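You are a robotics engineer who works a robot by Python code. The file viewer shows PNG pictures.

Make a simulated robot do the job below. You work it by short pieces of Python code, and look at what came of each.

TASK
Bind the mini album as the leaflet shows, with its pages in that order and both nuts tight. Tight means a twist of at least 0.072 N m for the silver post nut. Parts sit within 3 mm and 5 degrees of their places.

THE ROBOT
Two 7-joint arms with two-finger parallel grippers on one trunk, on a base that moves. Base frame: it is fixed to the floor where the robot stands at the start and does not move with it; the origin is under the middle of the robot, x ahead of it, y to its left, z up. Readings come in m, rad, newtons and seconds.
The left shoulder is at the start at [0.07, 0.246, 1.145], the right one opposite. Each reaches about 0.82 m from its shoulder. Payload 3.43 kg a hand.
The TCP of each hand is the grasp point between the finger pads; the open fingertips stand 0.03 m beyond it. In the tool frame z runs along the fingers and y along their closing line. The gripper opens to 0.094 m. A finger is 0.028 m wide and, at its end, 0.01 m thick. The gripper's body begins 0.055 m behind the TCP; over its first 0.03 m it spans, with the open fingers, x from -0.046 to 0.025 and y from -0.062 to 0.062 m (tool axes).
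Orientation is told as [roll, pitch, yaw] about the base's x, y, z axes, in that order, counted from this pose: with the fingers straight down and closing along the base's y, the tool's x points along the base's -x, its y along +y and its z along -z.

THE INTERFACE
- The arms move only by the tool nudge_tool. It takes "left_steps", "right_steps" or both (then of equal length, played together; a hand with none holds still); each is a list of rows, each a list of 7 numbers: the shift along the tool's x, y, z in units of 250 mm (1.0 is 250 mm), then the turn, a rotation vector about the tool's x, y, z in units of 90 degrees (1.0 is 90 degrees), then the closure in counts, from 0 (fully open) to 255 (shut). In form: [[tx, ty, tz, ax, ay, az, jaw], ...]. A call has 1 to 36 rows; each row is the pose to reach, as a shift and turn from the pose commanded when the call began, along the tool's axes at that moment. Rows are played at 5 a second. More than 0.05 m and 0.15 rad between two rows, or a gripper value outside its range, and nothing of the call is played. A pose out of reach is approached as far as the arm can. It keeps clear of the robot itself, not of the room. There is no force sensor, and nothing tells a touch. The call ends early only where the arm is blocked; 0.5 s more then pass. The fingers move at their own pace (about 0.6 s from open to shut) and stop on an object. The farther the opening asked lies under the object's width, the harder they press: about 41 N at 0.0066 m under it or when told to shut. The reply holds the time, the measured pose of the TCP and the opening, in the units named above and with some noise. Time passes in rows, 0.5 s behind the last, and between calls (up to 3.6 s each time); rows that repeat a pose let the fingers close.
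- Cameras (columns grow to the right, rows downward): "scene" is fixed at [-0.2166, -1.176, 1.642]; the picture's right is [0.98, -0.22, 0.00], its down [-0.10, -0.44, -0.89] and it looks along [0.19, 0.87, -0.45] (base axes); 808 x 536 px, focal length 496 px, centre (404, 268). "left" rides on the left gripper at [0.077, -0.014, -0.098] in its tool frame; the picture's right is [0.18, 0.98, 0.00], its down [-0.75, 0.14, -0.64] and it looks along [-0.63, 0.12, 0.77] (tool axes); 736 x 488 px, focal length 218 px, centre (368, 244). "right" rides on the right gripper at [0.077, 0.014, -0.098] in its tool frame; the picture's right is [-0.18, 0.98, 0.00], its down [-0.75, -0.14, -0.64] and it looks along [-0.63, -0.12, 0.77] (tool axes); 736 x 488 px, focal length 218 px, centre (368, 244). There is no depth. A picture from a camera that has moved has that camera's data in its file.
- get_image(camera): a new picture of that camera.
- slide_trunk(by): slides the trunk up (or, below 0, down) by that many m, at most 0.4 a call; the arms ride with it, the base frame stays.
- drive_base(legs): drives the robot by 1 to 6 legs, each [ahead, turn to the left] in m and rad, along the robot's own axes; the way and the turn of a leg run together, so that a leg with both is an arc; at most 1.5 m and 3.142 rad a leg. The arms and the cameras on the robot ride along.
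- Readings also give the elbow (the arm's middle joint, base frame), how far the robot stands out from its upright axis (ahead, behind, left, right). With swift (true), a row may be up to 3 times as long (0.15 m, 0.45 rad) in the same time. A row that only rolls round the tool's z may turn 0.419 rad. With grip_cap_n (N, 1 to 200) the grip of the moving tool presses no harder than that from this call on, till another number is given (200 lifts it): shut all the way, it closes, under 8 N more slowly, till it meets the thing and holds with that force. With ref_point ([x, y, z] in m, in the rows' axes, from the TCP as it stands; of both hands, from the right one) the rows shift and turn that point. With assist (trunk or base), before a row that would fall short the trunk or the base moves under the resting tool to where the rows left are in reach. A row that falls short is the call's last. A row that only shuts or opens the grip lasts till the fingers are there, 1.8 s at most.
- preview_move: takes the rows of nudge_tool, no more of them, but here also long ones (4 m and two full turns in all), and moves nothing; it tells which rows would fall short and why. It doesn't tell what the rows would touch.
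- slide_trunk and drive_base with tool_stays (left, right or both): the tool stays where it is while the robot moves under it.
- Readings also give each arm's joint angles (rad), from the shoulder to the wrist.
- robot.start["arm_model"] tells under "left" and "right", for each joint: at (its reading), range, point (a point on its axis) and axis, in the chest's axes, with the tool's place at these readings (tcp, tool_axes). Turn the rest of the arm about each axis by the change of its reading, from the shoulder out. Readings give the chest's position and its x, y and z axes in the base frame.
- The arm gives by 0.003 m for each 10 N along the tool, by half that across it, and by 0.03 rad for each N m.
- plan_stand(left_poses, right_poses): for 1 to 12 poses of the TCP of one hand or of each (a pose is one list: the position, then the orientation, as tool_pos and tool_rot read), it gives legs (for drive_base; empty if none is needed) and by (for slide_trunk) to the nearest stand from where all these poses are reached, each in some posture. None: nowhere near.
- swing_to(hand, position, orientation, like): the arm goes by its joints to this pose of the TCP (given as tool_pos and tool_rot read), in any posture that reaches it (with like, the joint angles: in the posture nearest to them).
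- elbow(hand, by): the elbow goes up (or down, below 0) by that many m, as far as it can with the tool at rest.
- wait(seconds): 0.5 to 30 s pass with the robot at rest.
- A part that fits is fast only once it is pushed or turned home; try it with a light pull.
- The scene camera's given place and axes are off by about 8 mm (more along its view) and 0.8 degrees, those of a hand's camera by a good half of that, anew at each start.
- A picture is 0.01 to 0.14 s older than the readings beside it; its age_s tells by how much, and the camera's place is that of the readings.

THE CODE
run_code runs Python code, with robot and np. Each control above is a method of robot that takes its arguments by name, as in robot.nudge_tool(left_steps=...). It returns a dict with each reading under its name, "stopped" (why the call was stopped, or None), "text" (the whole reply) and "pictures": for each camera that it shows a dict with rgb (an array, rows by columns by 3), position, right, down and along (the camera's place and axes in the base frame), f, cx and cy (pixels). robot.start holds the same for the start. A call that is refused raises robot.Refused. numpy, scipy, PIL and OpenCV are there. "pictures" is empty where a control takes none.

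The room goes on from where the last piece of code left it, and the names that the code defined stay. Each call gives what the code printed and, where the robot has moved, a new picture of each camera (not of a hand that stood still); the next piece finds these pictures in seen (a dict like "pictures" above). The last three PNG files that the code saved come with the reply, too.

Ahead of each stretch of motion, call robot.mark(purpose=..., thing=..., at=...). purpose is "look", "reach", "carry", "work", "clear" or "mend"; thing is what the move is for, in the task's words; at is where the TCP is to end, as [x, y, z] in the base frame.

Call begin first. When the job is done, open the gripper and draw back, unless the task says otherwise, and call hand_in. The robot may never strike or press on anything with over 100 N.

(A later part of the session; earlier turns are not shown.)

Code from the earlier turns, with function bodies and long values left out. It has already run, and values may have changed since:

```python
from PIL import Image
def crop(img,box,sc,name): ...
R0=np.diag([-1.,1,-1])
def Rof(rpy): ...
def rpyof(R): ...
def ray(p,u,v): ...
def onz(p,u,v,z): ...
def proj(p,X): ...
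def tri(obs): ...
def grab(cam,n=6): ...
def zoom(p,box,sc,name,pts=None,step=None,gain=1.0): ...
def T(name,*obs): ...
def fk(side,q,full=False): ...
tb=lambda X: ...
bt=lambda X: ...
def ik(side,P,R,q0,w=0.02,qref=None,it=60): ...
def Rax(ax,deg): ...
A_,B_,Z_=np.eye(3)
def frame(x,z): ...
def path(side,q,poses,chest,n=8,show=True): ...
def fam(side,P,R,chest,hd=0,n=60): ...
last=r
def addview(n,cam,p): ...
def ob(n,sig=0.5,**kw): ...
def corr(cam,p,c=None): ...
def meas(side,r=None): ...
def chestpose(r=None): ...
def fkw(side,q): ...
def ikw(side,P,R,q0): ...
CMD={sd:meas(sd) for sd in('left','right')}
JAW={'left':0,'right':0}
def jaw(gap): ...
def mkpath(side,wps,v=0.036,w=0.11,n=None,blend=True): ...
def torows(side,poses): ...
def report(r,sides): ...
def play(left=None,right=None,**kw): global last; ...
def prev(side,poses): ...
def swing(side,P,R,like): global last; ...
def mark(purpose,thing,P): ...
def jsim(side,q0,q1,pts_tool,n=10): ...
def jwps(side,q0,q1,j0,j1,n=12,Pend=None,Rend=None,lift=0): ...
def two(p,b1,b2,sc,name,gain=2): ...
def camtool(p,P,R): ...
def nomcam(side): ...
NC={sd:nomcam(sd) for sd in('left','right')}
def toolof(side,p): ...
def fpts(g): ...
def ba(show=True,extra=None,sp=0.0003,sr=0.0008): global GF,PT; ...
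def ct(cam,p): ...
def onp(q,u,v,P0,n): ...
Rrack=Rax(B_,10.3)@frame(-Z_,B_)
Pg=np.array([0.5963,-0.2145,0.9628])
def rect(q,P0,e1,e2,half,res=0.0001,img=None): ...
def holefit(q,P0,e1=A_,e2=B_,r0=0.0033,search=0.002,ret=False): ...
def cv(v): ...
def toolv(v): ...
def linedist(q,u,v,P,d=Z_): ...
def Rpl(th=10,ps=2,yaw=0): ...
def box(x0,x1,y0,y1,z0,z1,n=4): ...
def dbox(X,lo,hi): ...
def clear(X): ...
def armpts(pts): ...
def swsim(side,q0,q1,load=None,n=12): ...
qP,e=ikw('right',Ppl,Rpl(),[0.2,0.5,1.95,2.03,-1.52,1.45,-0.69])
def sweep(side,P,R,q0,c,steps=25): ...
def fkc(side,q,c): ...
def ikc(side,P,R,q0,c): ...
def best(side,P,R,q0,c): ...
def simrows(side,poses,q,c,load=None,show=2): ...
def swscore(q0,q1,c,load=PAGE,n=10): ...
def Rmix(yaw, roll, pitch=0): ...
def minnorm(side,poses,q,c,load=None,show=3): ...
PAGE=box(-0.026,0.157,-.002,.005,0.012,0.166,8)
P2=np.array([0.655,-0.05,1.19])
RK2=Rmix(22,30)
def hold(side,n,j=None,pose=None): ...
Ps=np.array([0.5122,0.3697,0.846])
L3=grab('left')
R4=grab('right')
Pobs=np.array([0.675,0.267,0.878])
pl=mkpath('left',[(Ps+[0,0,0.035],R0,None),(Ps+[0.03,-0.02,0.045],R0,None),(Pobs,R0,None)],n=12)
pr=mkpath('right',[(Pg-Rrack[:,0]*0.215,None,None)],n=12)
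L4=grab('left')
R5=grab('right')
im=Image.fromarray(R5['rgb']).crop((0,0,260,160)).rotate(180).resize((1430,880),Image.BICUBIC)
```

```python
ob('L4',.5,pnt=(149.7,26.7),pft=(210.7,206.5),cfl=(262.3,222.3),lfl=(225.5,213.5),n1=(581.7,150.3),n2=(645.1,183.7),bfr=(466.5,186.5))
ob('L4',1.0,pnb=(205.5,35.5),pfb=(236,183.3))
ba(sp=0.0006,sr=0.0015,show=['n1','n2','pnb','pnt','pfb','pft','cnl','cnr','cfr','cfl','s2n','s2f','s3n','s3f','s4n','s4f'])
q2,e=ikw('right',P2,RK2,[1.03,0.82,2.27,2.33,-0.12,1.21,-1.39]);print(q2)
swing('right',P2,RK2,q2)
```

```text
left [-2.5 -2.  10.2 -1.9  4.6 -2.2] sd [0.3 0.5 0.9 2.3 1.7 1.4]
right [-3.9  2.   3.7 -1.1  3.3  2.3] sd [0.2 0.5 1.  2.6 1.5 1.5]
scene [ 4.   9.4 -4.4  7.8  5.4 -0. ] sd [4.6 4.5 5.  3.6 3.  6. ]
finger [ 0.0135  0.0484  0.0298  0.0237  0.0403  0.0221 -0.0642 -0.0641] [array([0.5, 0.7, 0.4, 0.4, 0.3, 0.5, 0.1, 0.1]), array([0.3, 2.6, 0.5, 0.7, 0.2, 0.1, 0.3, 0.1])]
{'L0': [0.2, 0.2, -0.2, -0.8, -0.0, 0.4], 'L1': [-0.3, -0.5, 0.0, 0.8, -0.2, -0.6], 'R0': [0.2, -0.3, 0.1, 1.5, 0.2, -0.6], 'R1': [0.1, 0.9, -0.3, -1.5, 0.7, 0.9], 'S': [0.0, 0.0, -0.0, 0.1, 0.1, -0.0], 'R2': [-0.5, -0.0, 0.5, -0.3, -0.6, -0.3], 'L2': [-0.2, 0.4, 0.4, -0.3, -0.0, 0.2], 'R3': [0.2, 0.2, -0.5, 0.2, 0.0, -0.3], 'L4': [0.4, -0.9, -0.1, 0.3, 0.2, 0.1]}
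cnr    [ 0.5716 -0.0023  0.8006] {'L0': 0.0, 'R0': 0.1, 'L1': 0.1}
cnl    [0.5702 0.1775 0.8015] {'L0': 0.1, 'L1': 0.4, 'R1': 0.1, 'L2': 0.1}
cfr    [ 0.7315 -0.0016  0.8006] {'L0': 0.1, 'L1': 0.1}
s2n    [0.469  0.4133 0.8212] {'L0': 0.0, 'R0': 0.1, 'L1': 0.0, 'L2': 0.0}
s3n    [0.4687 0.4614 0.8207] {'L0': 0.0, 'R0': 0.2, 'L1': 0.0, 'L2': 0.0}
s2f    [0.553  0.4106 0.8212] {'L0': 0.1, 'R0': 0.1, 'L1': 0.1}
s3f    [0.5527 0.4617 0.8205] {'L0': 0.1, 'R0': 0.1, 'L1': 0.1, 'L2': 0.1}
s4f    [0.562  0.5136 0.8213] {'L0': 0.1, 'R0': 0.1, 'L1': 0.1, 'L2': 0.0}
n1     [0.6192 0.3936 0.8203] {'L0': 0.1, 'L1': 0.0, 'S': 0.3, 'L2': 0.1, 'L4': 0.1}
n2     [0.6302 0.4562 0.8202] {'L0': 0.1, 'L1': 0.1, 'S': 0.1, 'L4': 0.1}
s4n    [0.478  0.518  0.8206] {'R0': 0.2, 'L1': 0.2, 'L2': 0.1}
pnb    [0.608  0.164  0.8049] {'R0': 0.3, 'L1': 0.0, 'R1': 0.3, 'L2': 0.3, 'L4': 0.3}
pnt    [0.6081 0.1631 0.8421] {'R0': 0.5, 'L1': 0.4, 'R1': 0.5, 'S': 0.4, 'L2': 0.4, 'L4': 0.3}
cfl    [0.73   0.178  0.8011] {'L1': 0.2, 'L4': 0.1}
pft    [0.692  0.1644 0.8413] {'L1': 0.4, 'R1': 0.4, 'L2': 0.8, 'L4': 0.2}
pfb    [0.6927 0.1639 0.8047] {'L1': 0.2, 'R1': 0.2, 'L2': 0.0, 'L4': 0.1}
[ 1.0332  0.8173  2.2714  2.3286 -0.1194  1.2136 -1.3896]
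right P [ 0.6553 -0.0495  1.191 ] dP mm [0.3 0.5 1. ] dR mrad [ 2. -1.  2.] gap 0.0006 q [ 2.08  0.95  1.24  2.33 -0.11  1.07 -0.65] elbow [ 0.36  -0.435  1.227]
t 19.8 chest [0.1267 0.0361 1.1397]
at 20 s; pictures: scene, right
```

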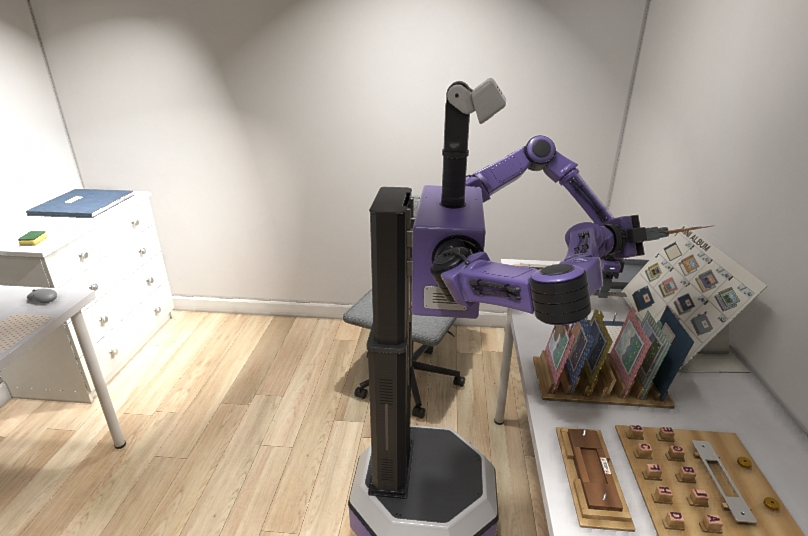

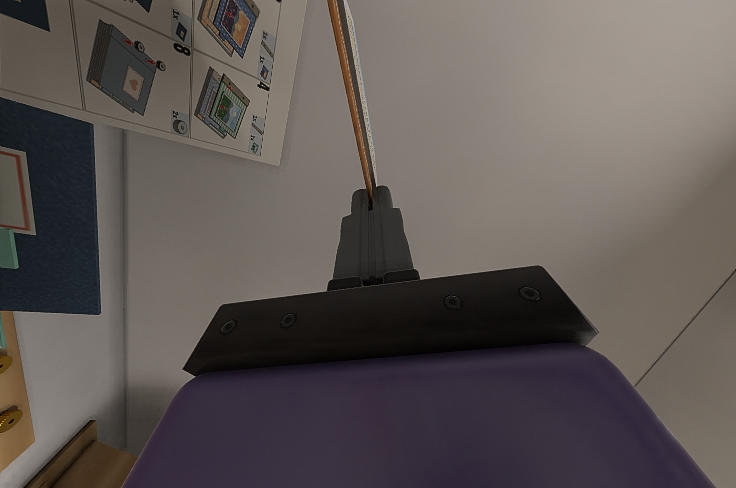

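```python
im=Image.fromarray(seen['right']['rgb']).crop((60,0,300,170)).rotate(90,expand=True).resize((850,1200),Image.BICUBIC);im.point(lambda v:min(255,int(v*1.7))).save('a.png')
c,_=chestpose()
Pa=np.array([0.5615,0.0236,0.885])
pp=mkpath('right',[([0.595,0.03,1.06],Rmix(3,12,2),None),([0.57,0.032,0.95],Rpl(),None),(Pa,Rpl(),None)])
minnorm('right',pp,np.array(last['right_joint angles']),c,PAGE,1);
f=sweep('right',Pa,Rpl(),qP,c)
for b in f[::2]:print(np.round(b[0],2),np.round(b[1][3],2),clear(armpts(b[1])))
```

```text
0 [ 0.652 -0.046  1.184] [ 2.07  0.93  1.24  2.34 -0.15  1.13 -0.64] e0.000 hand [0.126 1.    0.321] load [0.164 1.    0.308] arm [0.143 0.338] el [ 0.37 -0.43  1.22]
1 [ 0.644 -0.035  1.166] [ 2.03  0.86  1.23  2.36 -0.24  1.29 -0.6 ] e0.000 hand [0.109 1.    0.304] load [0.158 1.    0.296] arm [0.125 0.32 ] el [ 0.38 -0.42  1.22]
2 [ 0.631 -0.019  1.139] [ 1.99  0.74  1.2   2.37 -0.37  1.54 -0.57] e0.000 hand [0.084 0.303 0.278] load [0.144 0.152 0.278] arm [0.099 0.293] el [ 0.41 -0.39  1.22]
3 [ 0.618 -0.001  1.111] [ 1.95  0.59  1.17  2.35 -0.48  1.8  -0.55] e0.000 hand [0.069 0.299 0.253] load [0.125 0.142 0.258] arm [0.078 0.266] el [ 0.43 -0.35  1.22]
4 [0.605 0.016 1.082] [ 1.91  0.43  1.14  2.31 -0.57  2.05 -0.53] e0.000 hand [0.05  0.246 0.228] load [0.101 0.132 0.238] arm [0.073 0.24 ] el [ 0.45 -0.31  1.22]
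5 [0.593 0.03  1.053] [ 1.88  0.28  1.1   2.26 -0.65  2.25 -0.51] e0.000 hand [0.027 0.239 0.201] load [0.081 0.121 0.215] arm [0.062 0.213] el [ 0.47 -0.27  1.21]
6 [0.585 0.031 1.018] [ 1.85  0.2   1.01  2.22 -0.73  2.34 -0.47] e0.000 hand [0.017 0.226 0.166] load [0.058 0.107 0.182] arm [0.044 0.178] el [ 0.47 -0.25  1.2 ]
7 [0.578 0.031 0.983] [ 1.81  0.11  0.93  2.18 -0.8   2.44 -0.44] e0.000 hand [0.02  0.213 0.131] load [0.052 0.092 0.148] arm [0.024 0.144] el [ 0.48 -0.22  1.19]
8 [0.57  0.032 0.948] [ 1.76  0.03  0.86  2.12 -0.86  2.53 -0.4 ] e0.000 hand [0.025 0.2   0.097] load [0.052 0.078 0.115] arm [0.02  0.109] el [ 0.48 -0.2   1.17]
9 [0.565 0.027 0.914] [ 1.7  -0.02  0.78  2.07 -0.91  2.56 -0.36] e0.000 hand [0.021 0.184 0.063] load [0.049 0.063 0.081] arm [0.005 0.075] el [ 0.48 -0.19  1.16]
10 [0.562 0.025 0.892] [ 1.65 -0.05  0.74  2.03 -0.93  2.58 -0.34] e0.000 hand [0.018 0.174 0.041] load [0.048 0.053 0.059] arm [0.007 0.067] el [ 0.48 -0.18  1.14]
11 [0.562 0.024 0.885] [ 1.63 -0.06  0.72  2.01 -0.94  2.58 -0.33] e0.000 hand [0.017 0.171 0.033] load [0.047 0.049 0.052] arm [0.003 0.06 ] el [ 0.48 -0.18  1.14]
[-0.58 -0.28  2.53  2.01 -1.97  0.45 -0.54] [ 0.07 -0.11  0.9 ] [0.052 0.319 0.06 ]
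[-0.5  -0.17  2.48  2.01 -1.86  0.58 -0.63] [ 0.08 -0.14  0.88] [0.052 0.319 0.06 ]
[-0.4  -0.06  2.42  2.01 -1.78  0.73 -0.69] [ 0.1  -0.17  0.87] [0.052 0.319 0.06 ]
[-0.3   0.05  2.34  2.01 -1.73  0.89 -0.73] [ 0.13 -0.2   0.86] [0.052 0.319 0.06 ]
[-0.19  0.15  2.26  2.01 -1.69  1.05 -0.75] [ 0.16 -0.23  0.85] [0.052 0.319 0.06 ]
[-0.07  0.24  2.16  2.01 -1.65  1.2  -0.77] [ 0.19 -0.26  0.85] [0.052 0.319 0.054]
[ 0.06  0.31  2.05  2.01 -1.62  1.35 -0.78] [ 0.22 -0.28  0.86] [0.048 0.319 0.055]
[ 0.2   0.37  1.93  2.01 -1.6   1.5  -0.78] [ 0.26 -0.29  0.87] [0.044 0.319 0.056]
[ 0.34  0.41  1.81  2.01 -1.57  1.64 -0.79] [ 0.29 -0.3   0.88] [0.04  0.319 0.057]
[ 0.49  0.43  1.68  2.01 -1.55  1.77 -0.79] [ 0.32 -0.31  0.9 ] [0.035 0.319 0.06 ]
[ 0.64  0.44  1.55  2.01 -1.52  1.91 -0.78] [ 0.35 -0.31  0.92] [0.032 0.319 0.06 ]
[ 0.78  0.43  1.42  2.01 -1.49  2.04 -0.77] [ 0.38 -0.31  0.94] [0.022 0.319 0.06 ]
[ 0.93  0.4   1.29  2.01 -1.46  2.17 -0.76] [ 0.41 -0.3   0.97] [0.008 0.319 0.057]
[ 1.08  0.35  1.17  2.01 -1.42  2.29 -0.73] [ 0.43 -0.29  1.  ] [0.    0.319 0.06 ]
[ 1.22  0.28  1.05  2.01 -1.37  2.41 -0.69] [ 0.45 -0.27  1.03] [0.    0.319 0.06 ]
[ 1.35  0.2   0.94  2.01 -1.29  2.51 -0.63] [ 0.47 -0.25  1.06] [0.    0.319 0.06 ]
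[ 1.47  0.1   0.84  2.01 -1.18  2.58 -0.54] [ 0.48 -0.22  1.09] [0.    0.319 0.06 ]
[ 1.57  0.01  0.77  2.01 -1.05  2.59 -0.42] [ 0.48 -0.2   1.12] [0.    0.319 0.06 ]
[ 1.66 -0.08  0.71  2.01 -0.9   2.57 -0.29] [ 0.48 -0.17  1.14] [0.006 0.319 0.06 ]
[ 1.73 -0.17  0.66  2.01 -0.75  2.53 -0.15] [ 0.48 -0.15  1.16] [0.01  0.319 0.06 ]
at 20 s; pictures: a.png
```

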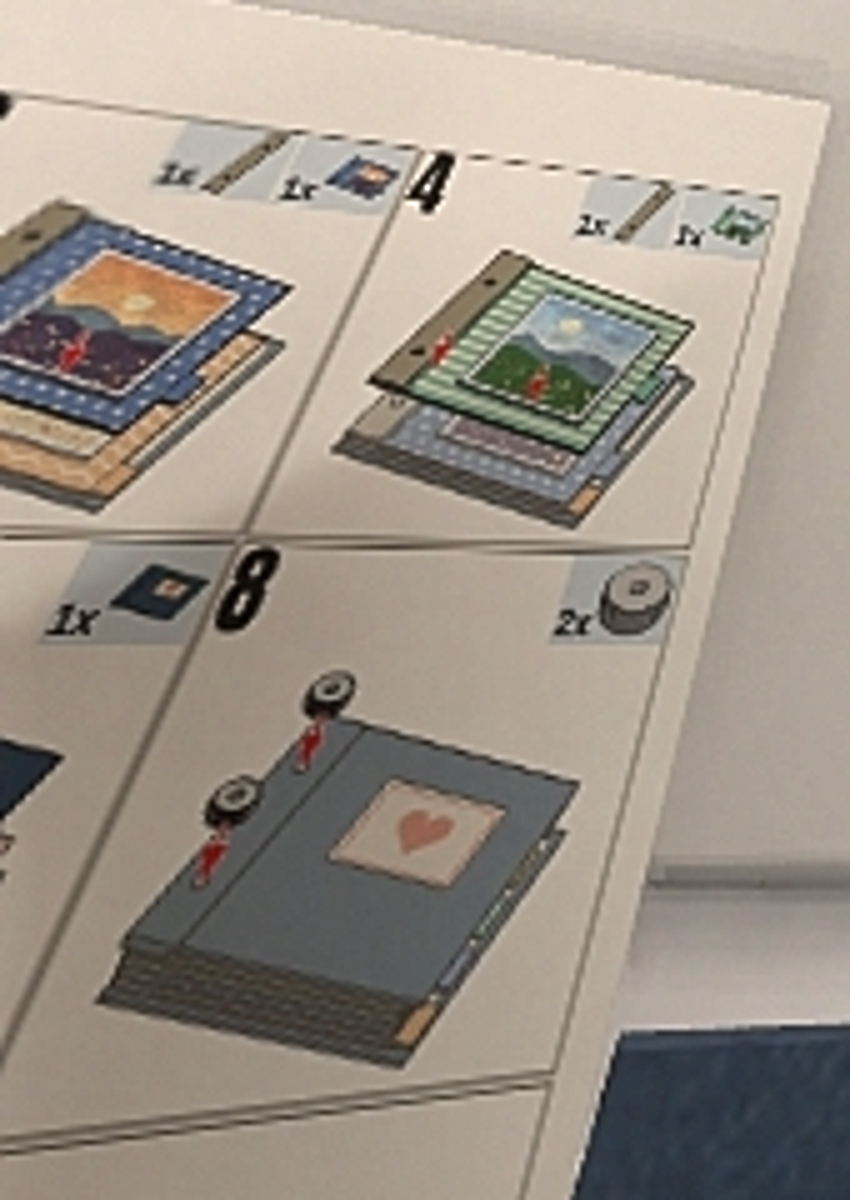

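```python
r=robot.elbow(hand='right',by=-0.20);last=r;report(r,['right'])
c,_=chestpose()
minnorm('right',pp,np.array(last['right_joint angles']),c,PAGE,2);
prev('right',pp);
```

```text
right P [ 0.6558 -0.0498  1.1905] dP mm [0.8 0.2 0.5] dR mrad [1. 4. 0.] gap 0.0006 q [ 0.97  0.78  2.33  2.33 -0.13  1.23 -1.45] elbow [ 0.384 -0.402  1.035]
t 21.8 chest [0.1265 0.0353 1.1413]
0 [ 0.652 -0.046  1.184] [ 0.96  0.76  2.31  2.34 -0.19  1.26 -1.43] e0.000 hand [0.126 1.    0.321] load [0.164 1.    0.308] arm [0.085 0.16 ] el [ 0.39 -0.4   1.03]
2 [ 0.631 -0.019  1.139] [ 0.88  0.62  2.16  2.37 -0.59  1.51 -1.34] e0.000 hand [0.084 0.303 0.278] load [0.144 0.152 0.278] arm [0.043 0.127] el [ 0.39 -0.36  1.  ]
4 [0.605 0.016 1.082] [ 0.79  0.44  1.98  2.31 -1.05  1.79 -1.27] e0.000 hand [0.05  0.246 0.228] load [0.101 0.132 0.238] arm [0.02  0.088] el [ 0.39 -0.31  0.96]
6 [0.585 0.031 1.018] [ 0.67  0.38  1.84  2.22 -1.31  1.87 -1.15] e0.000 hand [0.017 0.226 0.166] load [0.058 0.107 0.182] arm [0.024 0.081] el [ 0.37 -0.3   0.93]
8 [0.57  0.032 0.948] [ 0.58  0.4   1.72  2.12 -1.47  1.86 -0.97] e0.000 hand [0.025 0.2   0.097] load [0.052 0.078 0.115] arm [0.032 0.064] el [ 0.35 -0.3   0.91]
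10 [0.562 0.025 0.892] [ 0.54  0.43  1.65  2.02 -1.53  1.82 -0.8 ] e0.000 hand [0.018 0.174 0.041] load [0.048 0.053 0.059] arm [0.036 0.06 ] el [ 0.34 -0.31  0.91]
11 [0.562 0.024 0.885] [ 0.54  0.44  1.64  2.01 -1.54  1.82 -0.78] e0.000 hand [0.017 0.171 0.033] load [0.047 0.049 0.052] arm [0.035 0.059] el [ 0.33 -0.31  0.91]
every row is in reach
at 22 s; pictures: scene
```

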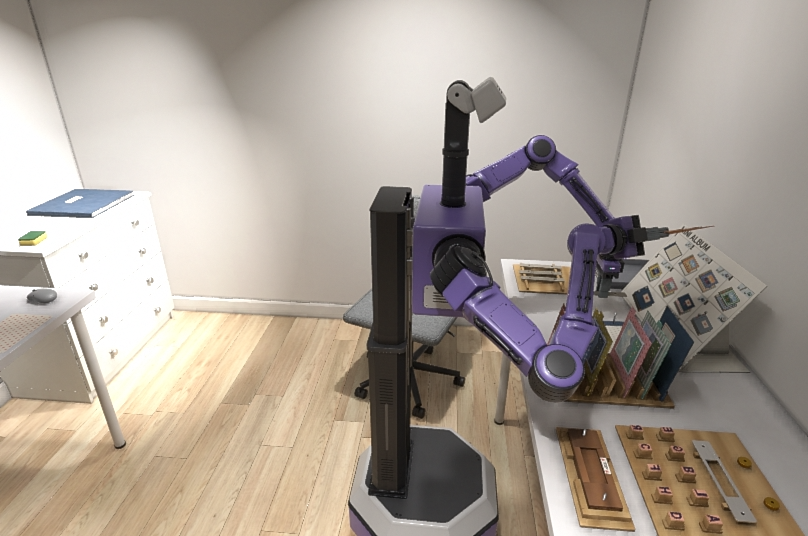

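```python
Pa=np.array([0.562,0.0236,0.888])
pp=mkpath('right',[([0.58,0.03,1.085],Rmix(3,12,2),None),([0.565,0.032,0.95],Rpl(),None),(Pa,Rpl(),None)],n=16)
Pobs=np.array([0.657,0.265,0.876])
pl=mkpath('left',[(Pobs,R0,None)],n=8)
play(left=pl,right=pp)
L5=grab('left');R6=grab('right');addview('L5','left',L5)
print(toolof('left',L5),toolof('right',R6))
```

```text
["left joints allow a turn about the tool's z of: [4.189, -3.142]", "right joints allow a turn about the tool's z of: [3.665, -2.269]"]
left P [0.6569 0.2657 0.8743] dP mm [-0.1  0.7 -1.7] dR mrad [-1. -1.  0.] gap 0.0227 q [ 2.22  0.43  0.39  1.67 -0.59 -0.94  0.84] elbow [0.43  0.387 1.282]
right P [0.5614 0.0222 0.8885] dP mm [-0.6 -1.4  0.5] dR mrad [ 0. -2.  0.] gap 0.0006 q [ 0.75  0.44  1.46  2.03 -1.5   2.   -0.78] elbow [ 0.375 -0.312  0.936]
t 25.5 chest [0.1265 0.0369 1.1391]
(array([0.6564, 0.2656, 0.8743]), array([[-1.    , -0.0005, -0.0002],
       [-0.0005,  1.    , -0.0009],
       [ 0.0002, -0.0009, -1.    ]])) (array([0.5619, 0.0229, 0.889 ]), array([[-0.0097,  0.0348,  0.9993],
       [ 0.9849,  0.1734,  0.0035],
       [-0.1731,  0.9842, -0.036 ]]))
at 25 s; pictures: scene, right, left
```

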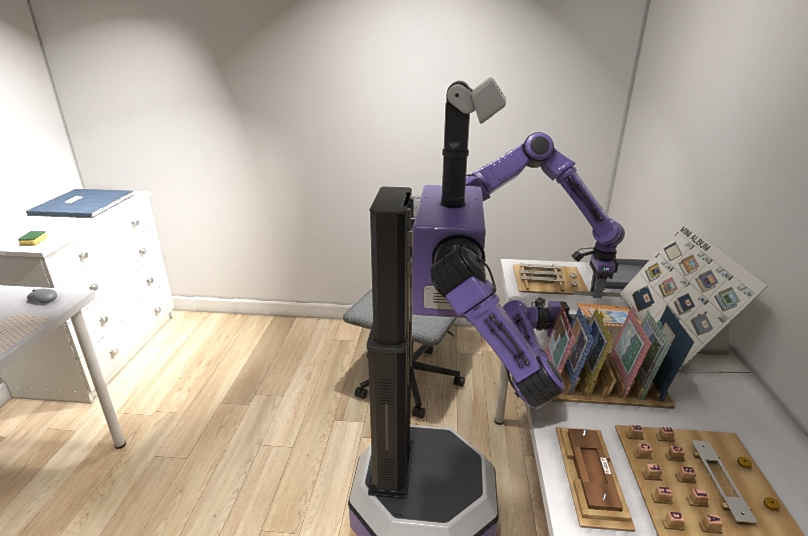

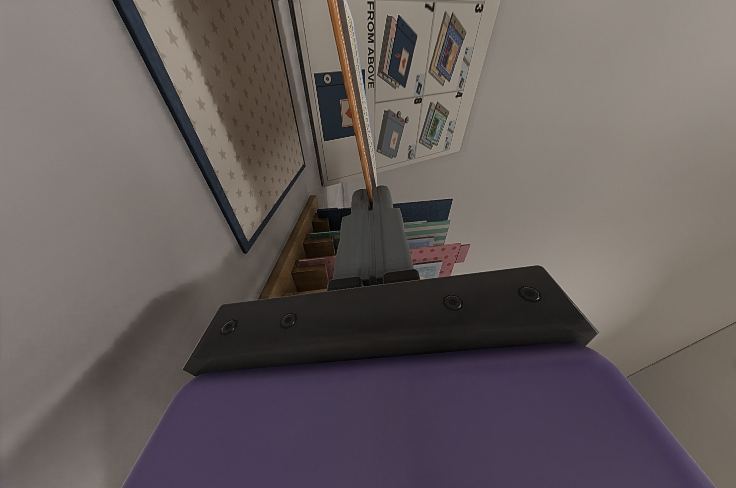

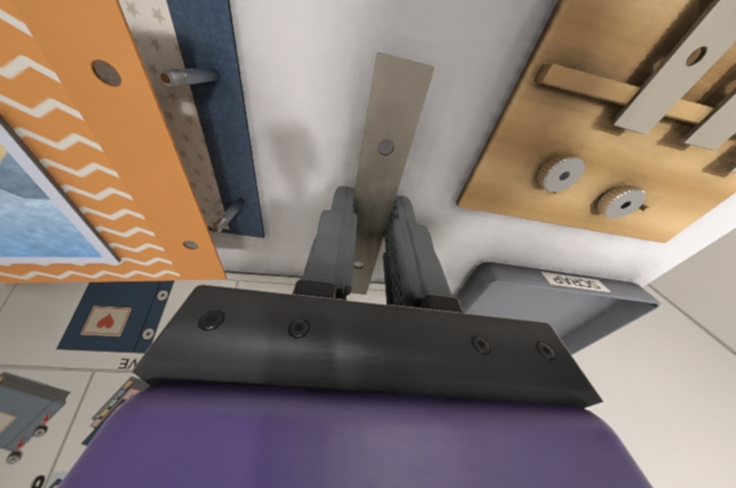

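```python
two(L5,(80,45,230,105),(170,190,270,290),6,'a.png',gain=1.3)
def pageholes(Lp,Rp,guess=((0.1425,0.046),(0.1425,0.130)),y=0.00085,search=0.003,show=True):
    q=ct('left',Lp);P,R=toolof('right',Rp);out=[]
    for x,z in guess:
        C,r_,e=holefit(q,P+R@[x,y,z],R[:,0],R[:,2],r0=0.0035,search=search)
        out.append(C)
        if show:print('hole',C,'tool',R.T@(C-P),'D %.2f rms %.2f'%(2000*r_,1000*e),'px',proj(q,C))
    if show:print('spacing',np.linalg.norm(out[1]-out[0]))
    return out
H=pageholes(L5,R6,search=0.006)
q=ct('left',L5)
print([proj(q,tb(PT[k])) for k in('pnt','pft','pnb','pfb')])
P,R=toolof('right',R6)
print('corner',R.T@(onp(q,225.5,279.5,P+R[:,1]*.00085,R[:,1])-P))
```

```text
hole [0.6064 0.1588 0.8643] tool [0.1377 0.0009 0.0458] D 7.62 rms 0.03 px [106.7406  73.6742]
hole [0.6913 0.1594 0.8612] tool [0.138  0.0009 0.1308] D 7.56 rms 0.11 px [190.7077 245.1971]
spacing 0.0849316310844527
[array([165.8059,  78.3858]), array([216.7457, 228.3167]), array([213.3071,  74.727 ]), array([239.9808, 202.7139])]
corner [0.1495 0.0009 0.1652]
at 25 s; pictures: a.png
```

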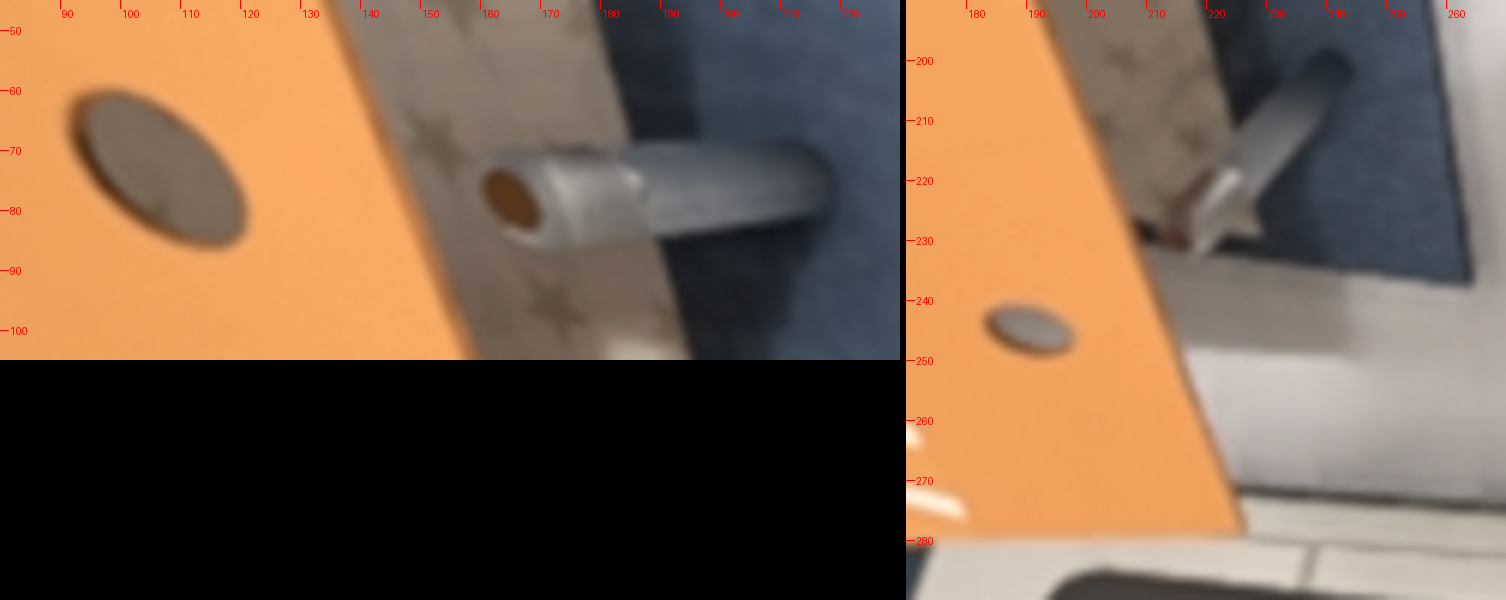

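```python
P,R=CMD['right']
mark('carry','orange page',P+[0.0019,0.0032,-0.03])
pp=mkpath('right',[(P+[0.0019,0.0032,-0.008],None,None),(P+[0.0019,0.0032,-0.0165],None,None)],n=4)
play(right=pp)
L6=grab('left');R7=grab('right');print(toolof('left',L6),toolof('right',R7))
H=pageholes(L6,R7,guess=((0.138,0.046),(0.138,0.130)))
two(L6,(125,45,230,110),(185,190,270,260),7.5,'a.png',gain=1.3)
```

```text
["right joints allow a turn about the tool's z of: [3.665, -2.269]"]
right P [0.5636 0.0256 0.8726] dP mm [-0.3 -1.2  1.1] dR mrad [ 0.  0. -0.] gap 0.0006 q [ 0.74  0.42  1.44  1.97 -1.5   2.   -0.74] elbow [ 0.375 -0.302  0.933]
t 26.6 chest [0.1265 0.0369 1.1391]
(array([0.6564, 0.2656, 0.8742]), array([[-1.    , -0.0004, -0.0002],
       [-0.0004,  1.    , -0.0007],
       [ 0.0002, -0.0007, -1.    ]])) (array([0.5645, 0.0268, 0.8726]), array([[-0.009 ,  0.0351,  0.9993],
       [ 0.9847,  0.174 ,  0.0028],
       [-0.1738,  0.9841, -0.0361]]))
hole [0.6085 0.1625 0.8479] tool [0.1375 0.0008 0.0452] D 7.50 rms 0.04 px [154.6922  80.3489]
hole [0.6936 0.163  0.8448] tool [0.1377 0.0009 0.1303] D 7.20 rms 0.16 px [212.3886 233.0067]
spacing 0.08509605850714733
at 27 s; pictures: scene, right, a.png
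```

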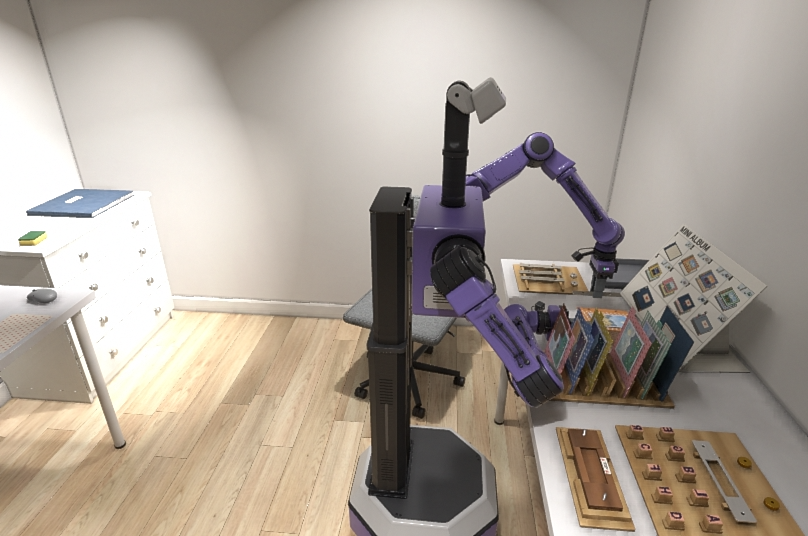

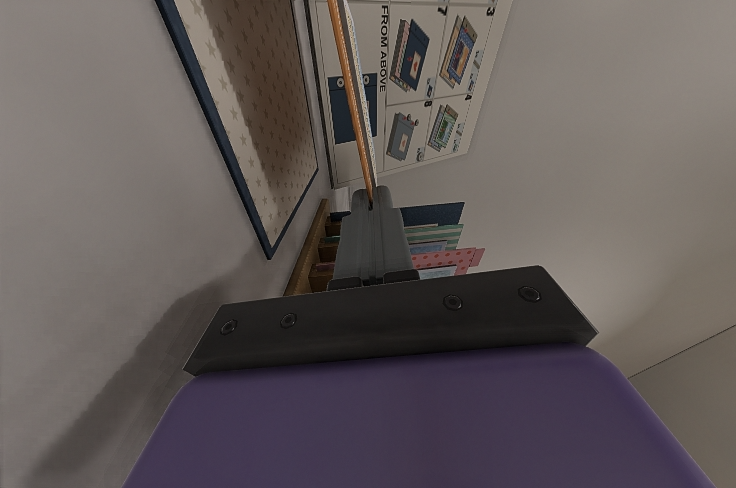

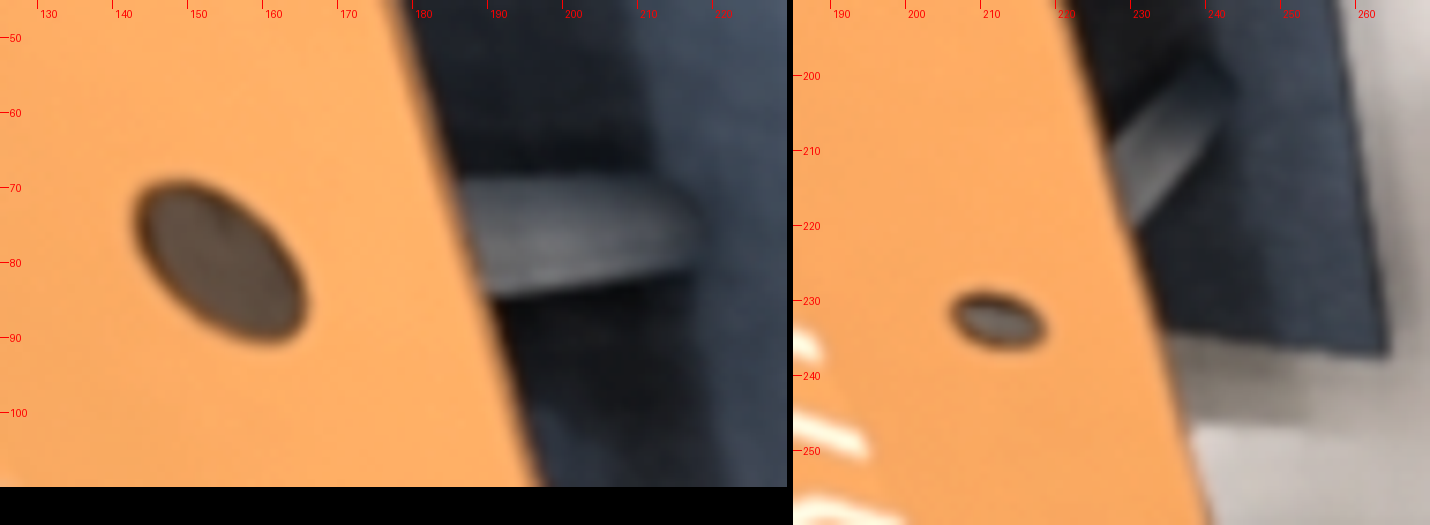

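```python
P,R=CMD['right']
pp=mkpath('right',[(P+[-0.0002,-0.0003,-0.016],None,None)],n=5)
play(right=pp)
L7=grab('left');R8=grab('right');print(toolof('left',L7),toolof('right',R8))
two(L7,(145,45,250,110),(185,190,270,260),7.5,'a.png',gain=1.3)
```

```text
["right joints allow a turn about the tool's z of: [3.665, -2.269]"]
right P [0.5637 0.0256 0.8542] dP mm [-0.  -0.9 -1.3] dR mrad [ 0.  0. -0.] gap 0.0006 q [ 0.74  0.41  1.41  1.92 -1.51  1.98 -0.68] elbow [ 0.373 -0.3    0.934]
t 28.0 chest [0.1266 0.0369 1.1391]
(array([0.6565, 0.2656, 0.8742]), array([[-1.    , -0.0004, -0.0003],
       [-0.0004,  1.    , -0.0009],
       [ 0.0003, -0.0009, -1.    ]])) (array([0.5634, 0.0268, 0.8552]), array([[-0.0098,  0.034 ,  0.9994],
       [ 0.9852,  0.1715,  0.0038],
       [-0.1712,  0.9846, -0.0352]]))
at 28 s; pictures: scene, right, a.png
```

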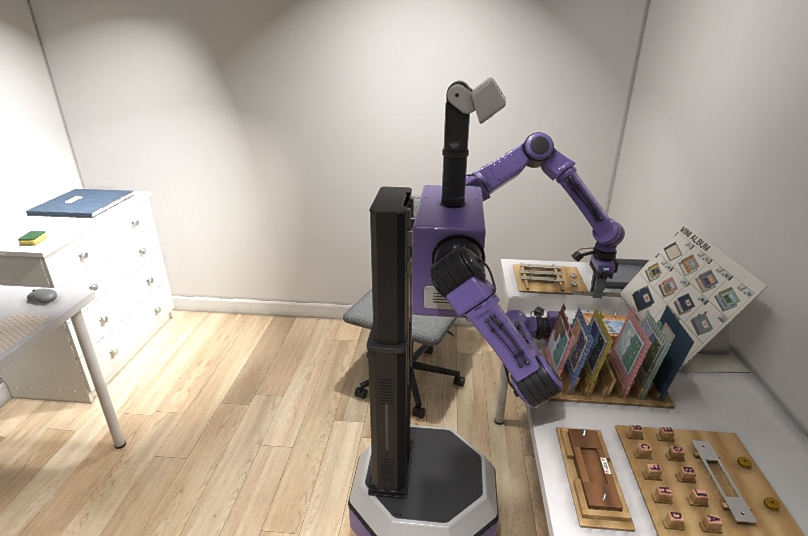

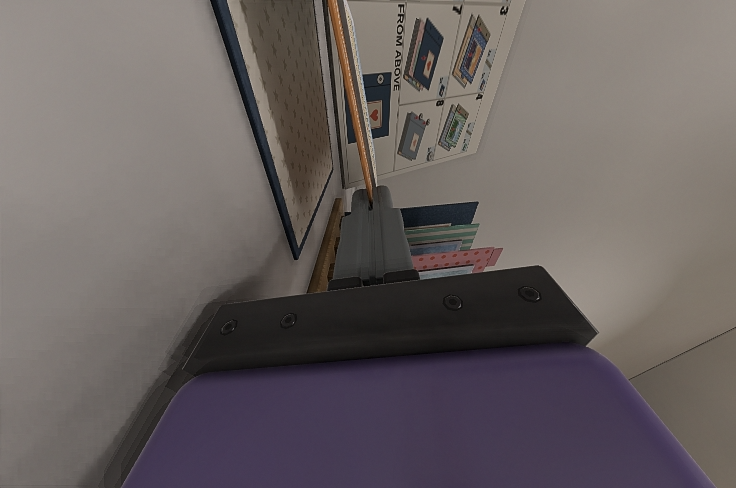

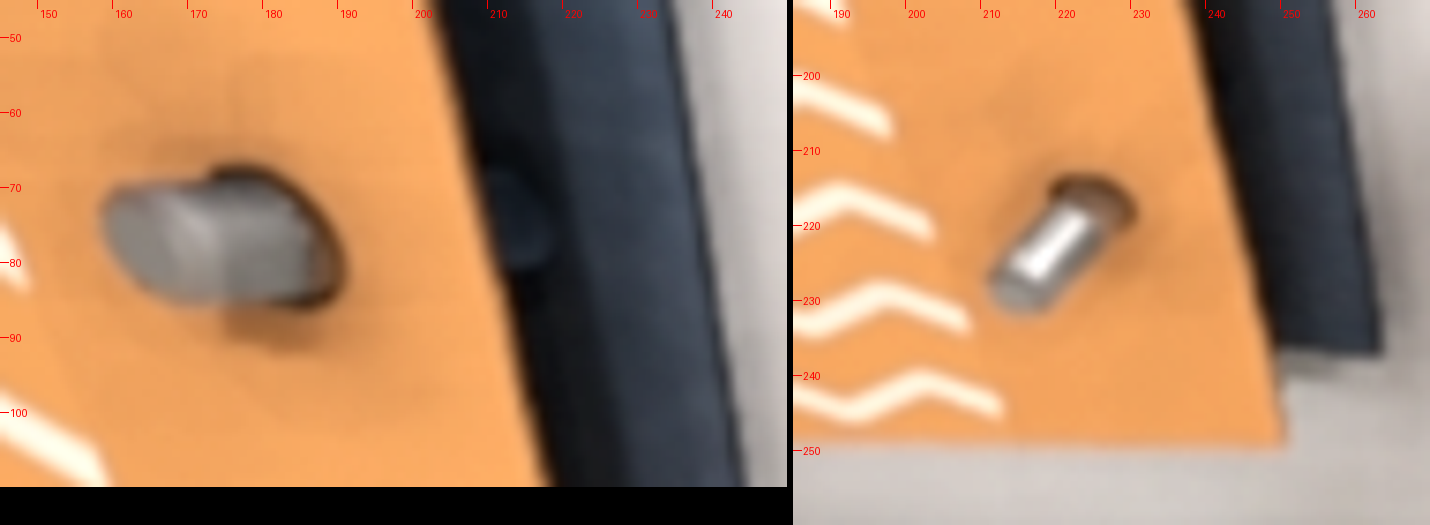

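```python
def spacerholes(Lp,z=0.0238,guess=((0.042,0),(-0.042,0)),search=0.002):
    q=corr('left',NC['left']);q['rgb']=Lp['rgb'];out=[]
    for x,y in guess:
        C,r_,e=holefit(q,np.array([x,y,z]),r0=0.0035,search=search);out.append(C);print('hole tool',C,'D %.2f rms %.2f'%(2000*r_,1000*e),proj(q,C))
    print('spacing',np.linalg.norm(out[1]-out[0]));return out
spacerholes(L3);SH=spacerholes(L7)
qt=corr('left',NC['left'])
two(L7,(360,120,410,175),(340,240,385,300),12,'a.png',gain=1.6)
def retreat(ztop,gap=0.018):
    P,R=CMD['right'];Fl=np.array([0,-gap/2,0.03]);F=P+R@Fl
    R1=Rpl(6,22);F1=np.array([F[0]-0.003,F[1],ztop+0.0155]);F2=F1+[-0.03,0.003,0.002]
    Rm=Rpl(8,13);Fm=F+(F1-F)*0.45
    a=hold('right',2,jaw(gap));sv=JAW['right'];JAW['right']=jaw(gap)
    a+=mkpath('right',[(Fm-Rm@Fl,Rm,None),(F1-R1@Fl,R1,None)],n=5)
    sv2=CMD['right'];CMD['right']=a[-1][:2]
    a+=mkpath('right',[(F2-R1@Fl,R1,None),([0.535,0.036,0.89],Rpl(8,15),None),([0.55,0.036,0.97],Rpl(10,5),None),([0.575,0.032,1.085],Rmix(3,12,2),None),(P2,RK2,jaw(.026))],n=17)
    CMD['right']=sv2;JAW['right']=sv
    return a
pr=retreat(0.8045)
minnorm('right',pr,np.array(last['right_joint angles']),chestpose()[0],None,2);
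```

```text
hole tool [ 0.0406 -0.0003  0.0238] D 7.56 rms 0.06 [386.1125 147.8202]
hole tool [-0.0439 -0.0001  0.0238] D 6.88 rms 0.18 [358.8626 265.5509]
spacing 0.08455339243934998
hole tool [ 0.0408 -0.0004  0.0238] D 8.02 rms 0.29 [386.1338 147.4856]
hole tool [-0.0425 -0.0004  0.0238] D 5.96 rms 0.26 [358.7153 264.1436]
spacing 0.08326964603170717
0 [0.564 0.026 0.856] [ 0.74  0.41  1.41  1.92 -1.51  1.99 -0.69] e0.000 hand [0.013 0.152 0.004] load None arm [0.016 0.03 ] el [ 0.37 -0.3   0.93]
2 [0.564 0.026 0.854] [ 0.74  0.42  1.42  1.94 -1.46  1.98 -0.69] e0.000 hand [0.014 0.151 0.005] load None arm [0.02  0.037] el [ 0.37 -0.3   0.93]
4 [0.565 0.026 0.848] [ 0.75  0.43  1.48  2.   -1.24  1.96 -0.71] e0.000 hand [0.016 0.148 0.01 ] load None arm [0.018 0.049] el [ 0.38 -0.31  0.94]
6 [0.566 0.026 0.84 ] [ 0.76  0.44  1.52  2.02 -1.08  1.94 -0.71] e0.000 hand [0.016 0.143 0.012] load None arm [0.013 0.065] el [ 0.38 -0.31  0.94]
8 [0.547 0.028 0.841] [ 0.74  0.43  1.5   2.06 -1.14  2.   -0.74] e0.000 hand [0.019 0.159 0.013] load None arm [0.027 0.066] el [ 0.38 -0.31  0.93]
10 [0.535 0.035 0.884] [ 0.76  0.4   1.49  2.13 -1.32  2.15 -0.9 ] e0.000 hand [0.032 0.193 0.048] load None arm [0.027 0.069] el [ 0.38 -0.3   0.94]
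12 [0.546 0.036 0.947] [ 0.82  0.39  1.53  2.19 -1.42  2.2  -1.05] e0.000 hand [0.031 0.219 0.102] load None arm [0.028 0.081] el [ 0.4  -0.3   0.95]
14 [0.559 0.035 1.009] [ 0.9   0.39  1.62  2.26 -1.37  2.2  -1.17] e0.000 hand [0.024 0.243 0.16 ] load None arm [0.013 0.1  ] el [ 0.41 -0.3   0.97]
16 [0.572 0.032 1.072] [ 1.    0.39  1.75  2.32 -1.22  2.18 -1.27] e0.000 hand [0.044 0.267 0.22 ] load None arm [0.011 0.124] el [ 0.43 -0.3   0.99]
18 [0.601 0.006 1.119] [ 1.07  0.57  1.89  2.38 -0.84  1.86 -1.22] e0.000 hand [0.08  0.319 0.262] load None arm [0.039 0.155] el [ 0.42 -0.35  1.02]
20 [ 0.633 -0.028  1.161] [ 1.11  0.77  2.07  2.38 -0.41  1.46 -1.22] e0.000 hand [0.105 1.    0.299] load None arm [0.08  0.183] el [ 0.4  -0.4   1.05]
22 [ 0.653 -0.048  1.187] [ 1.14  0.86  2.15  2.34 -0.14  1.22 -1.28] e0.000 hand [0.128 1.    0.323] load None arm [0.105 0.2  ] el [ 0.38 -0.42  1.07]
23 [ 0.655 -0.05   1.19 ] [ 1.15  0.88  2.16  2.33 -0.11  1.19 -1.29] e0.000 hand [0.131 1.    0.326] load None arm [0.109 0.203] el [ 0.38 -0.42  1.07]
at 28 s; pictures: a.png
```

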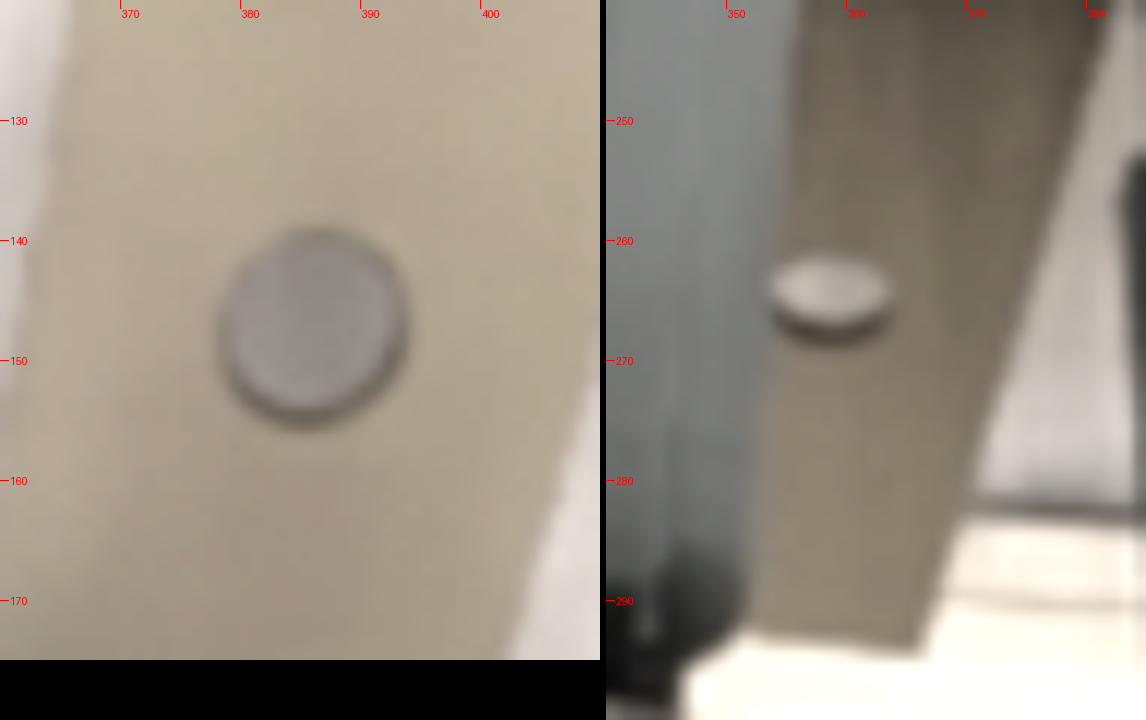

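```python
def retreat(ztop,gap=0.018):
    P,R=CMD['right'];Fl=np.array([0,-gap/2,0.03]);F=P+R@Fl
    R1=Rpl(6,22);F1=np.array([F[0]-0.003,F[1],ztop+0.0155]);F2=F1+[-0.03,0.003,0.002]
    Rm=Rpl(8,13);Fm=F+(F1-F)*0.45
    a=hold('right',2,jaw(gap));sv=JAW['right'];JAW['right']=jaw(gap)
    a+=mkpath('right',[(Fm-Rm@Fl,Rm,None),(F1-R1@Fl,R1,None)],n=5)
    sv2=CMD['right'];CMD['right']=a[-1][:2]
    a+=mkpath('right',[(F2-R1@Fl,R1,None),([0.512,0.036,0.89],Rpl(8,16),None),([0.515,0.04,0.98],Rpl(10,10),None),([0.545,0.035,1.09],Rmix(3,14,6),None),(P2,RK2,jaw(.026))],n=18)
    CMD['right']=sv2;JAW['right']=sv
    return a
pr=retreat(0.8045)
minnorm('right',pr,np.array(last['right_joint angles']),chestpose()[0],None,3)
r=robot.preview_move(right_steps=torows('right',pr));print(r['text'])
assert 'every row' in r['text']
POST=np.array([[0.6082,0.1632,0.842],[0.6921,0.1638,0.842]])
yaw=np.degrees(np.arctan2(*(POST[1]-POST[0])[[1,0]])-np.arctan2(0.0002,0.0842));Rs=Rax(Z_,yaw)@R0
Ph=POST.mean(0)-Rs@np.array([-0.0015,-0.0002,0]);Ph[2]=0.879;print(yaw,Ph)
pl=hold('left',13)+mkpath('left',[((Ph+CMD['left'][0])/2+[0,0,0.006],None,None),(Ph,Rs,None)],n=10)
mark('clear','orange page',P2)
play(left=pl,right=pr)
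L8=grab('left');print(toolof('left',L8))
```

```text
0 [0.564 0.026 0.856] [ 0.74  0.41  1.41  1.92 -1.51  1.99 -0.69] e0.000 hand [0.013 0.152 0.004] load None arm [0.016 0.03 ] el [ 0.37 -0.3   0.93]
3 [0.564 0.026 0.851] [ 0.75  0.42  1.45  1.98 -1.35  1.97 -0.7 ] e0.000 hand [0.015 0.15  0.008] load None arm [0.021 0.037] el [ 0.38 -0.31  0.93]
6 [0.566 0.026 0.84 ] [ 0.76  0.44  1.52  2.02 -1.08  1.94 -0.71] e0.000 hand [0.016 0.143 0.012] load None arm [0.013 0.065] el [ 0.38 -0.31  0.94]
9 [0.532 0.03  0.85 ] [ 0.73  0.42  1.48  2.1  -1.22  2.08 -0.8 ] e0.000 hand [0.024 0.177 0.021] load None arm [0.032 0.084] el [ 0.37 -0.3   0.93]
12 [0.514 0.038 0.939] [ 0.76  0.37  1.53  2.25 -1.49  2.33 -1.17] e0.000 hand [0.034 0.241 0.1  ] load None arm [0.037 0.067] el [ 0.38 -0.29  0.94]
15 [0.53  0.038 1.033] [ 0.85  0.33  1.7   2.36 -1.44  2.37 -1.44] e0.000 hand [0.027 0.281 0.187] load None arm [0.023 0.087] el [ 0.41 -0.28  0.96]
18 [0.569 0.017 1.112] [ 0.98  0.44  1.91  2.42 -1.02  2.1  -1.44] e0.000 hand [0.082 0.346 0.261] load None arm [0.024 0.128] el [ 0.42 -0.31  1.  ]
21 [ 0.629 -0.03   1.167] [ 0.99  0.71  2.21  2.4  -0.38  1.47 -1.38] e0.000 hand [0.111 1.    0.306] load None arm [0.076 0.157] el [ 0.39 -0.39  1.02]
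24 [ 0.655 -0.05   1.19 ] [ 1.    0.8   2.3   2.33 -0.12  1.22 -1.42] e0.000 hand [0.131 1.    0.326] load None arm [0.094 0.171] el [ 0.38 -0.41  1.04]
every row is in reach
0.27364214062531933 [0.6486 0.1637 0.879 ]
["left joints allow a turn about the tool's z of: [4.538, -2.618]", "right joints allow a turn about the tool's z of: [4.712, -3.491]"]
left P [0.6494 0.1619 0.8787] dP mm [ 0.7 -1.8 -0.3] dR mrad [ 1. -1.  4.] gap 0.0227 q [ 2.19  0.21  0.51  1.64 -0.52 -0.94  1.02] elbow [0.449 0.322 1.286]
right P [ 0.6541 -0.0517  1.1919] dP mm [-0.9 -1.7  1.9] dR mrad [ 1.  6. -1.] gap 0.0255 q [ 1.09  0.86  2.22  2.33 -0.1   1.2  -1.33] elbow [ 0.384 -0.416  1.061]
t 33.9 chest [0.1258 0.0354 1.1411]
(array([0.6478, 0.1611, 0.8775]), array([[-1.    , -0.0095,  0.0003],
       [-0.0095,  1.    ,  0.0003],
       [-0.0003,  0.0003, -1.    ]]))
at 34 s; pictures: scene, right, left
```

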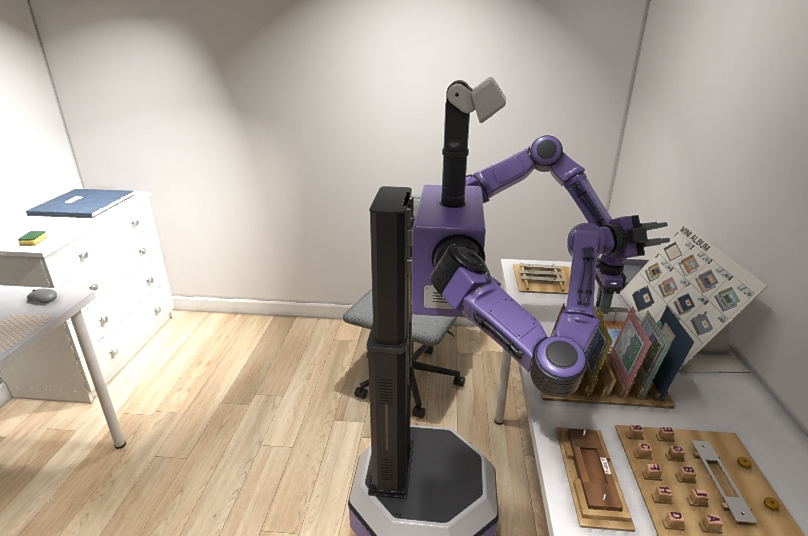

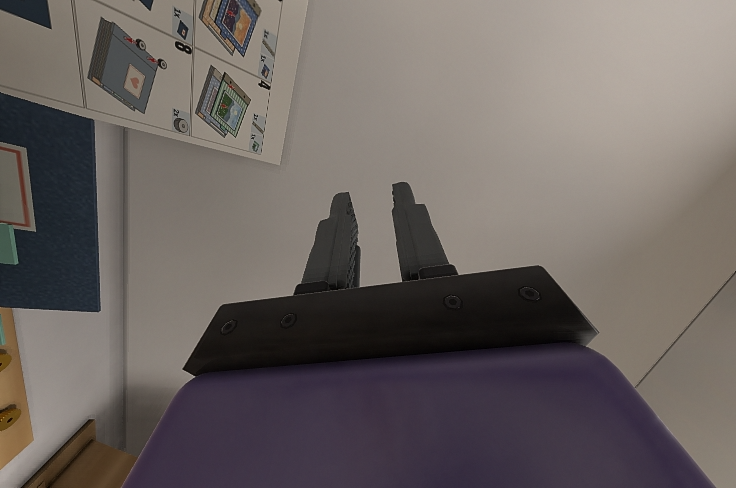

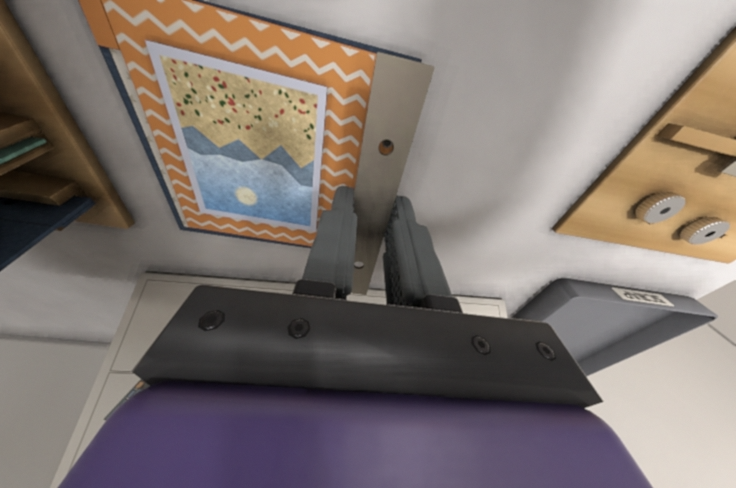

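```python
addview('L8','left',L8)
q=ct('left',L8)
zoom(L8,(80,0,440,260),4,'a.png',gain=1.2,pts=[proj(q,tb(PT[k])) for k in('cfr','cnl','cnr','pnt','pft')])
two(L8,(360,110,410,175),(160,200,210,250),12,'b.png',gain=1.4)
print([proj(q,tb(PT[k])) for k in('cfr','cnl','pnt','pnb','n1','n2','bfr')])
for uv in[(658.5,209.5)]:pass
o={}
for k in('n1','n2'):
    C,r_,e=holefit(q,tb(PT[k]),r0=0.003);print(k,C,C-tb(PT[k]),r_,e)
```

```text
[array([183.2125, 230.226 ]), array([424.6948,  60.85  ]), array([389.1896, 143.8019]), array([386.1748, 127.8356]), array([667.0617, 212.0982]), array([711.8928, 235.3356]), array([556.7214, 232.3355])]
n1 [0.6184 0.3909 0.8203] [-0.0008 -0.0027  0.    ] 0.002929427606892574 0.0002355136134676338
n2 [0.6295 0.4533 0.8202] [-0.0008 -0.003   0.    ] 0.0027321178064565587 0.00034429065928160595
at 34 s; pictures: a.png, b.png
```

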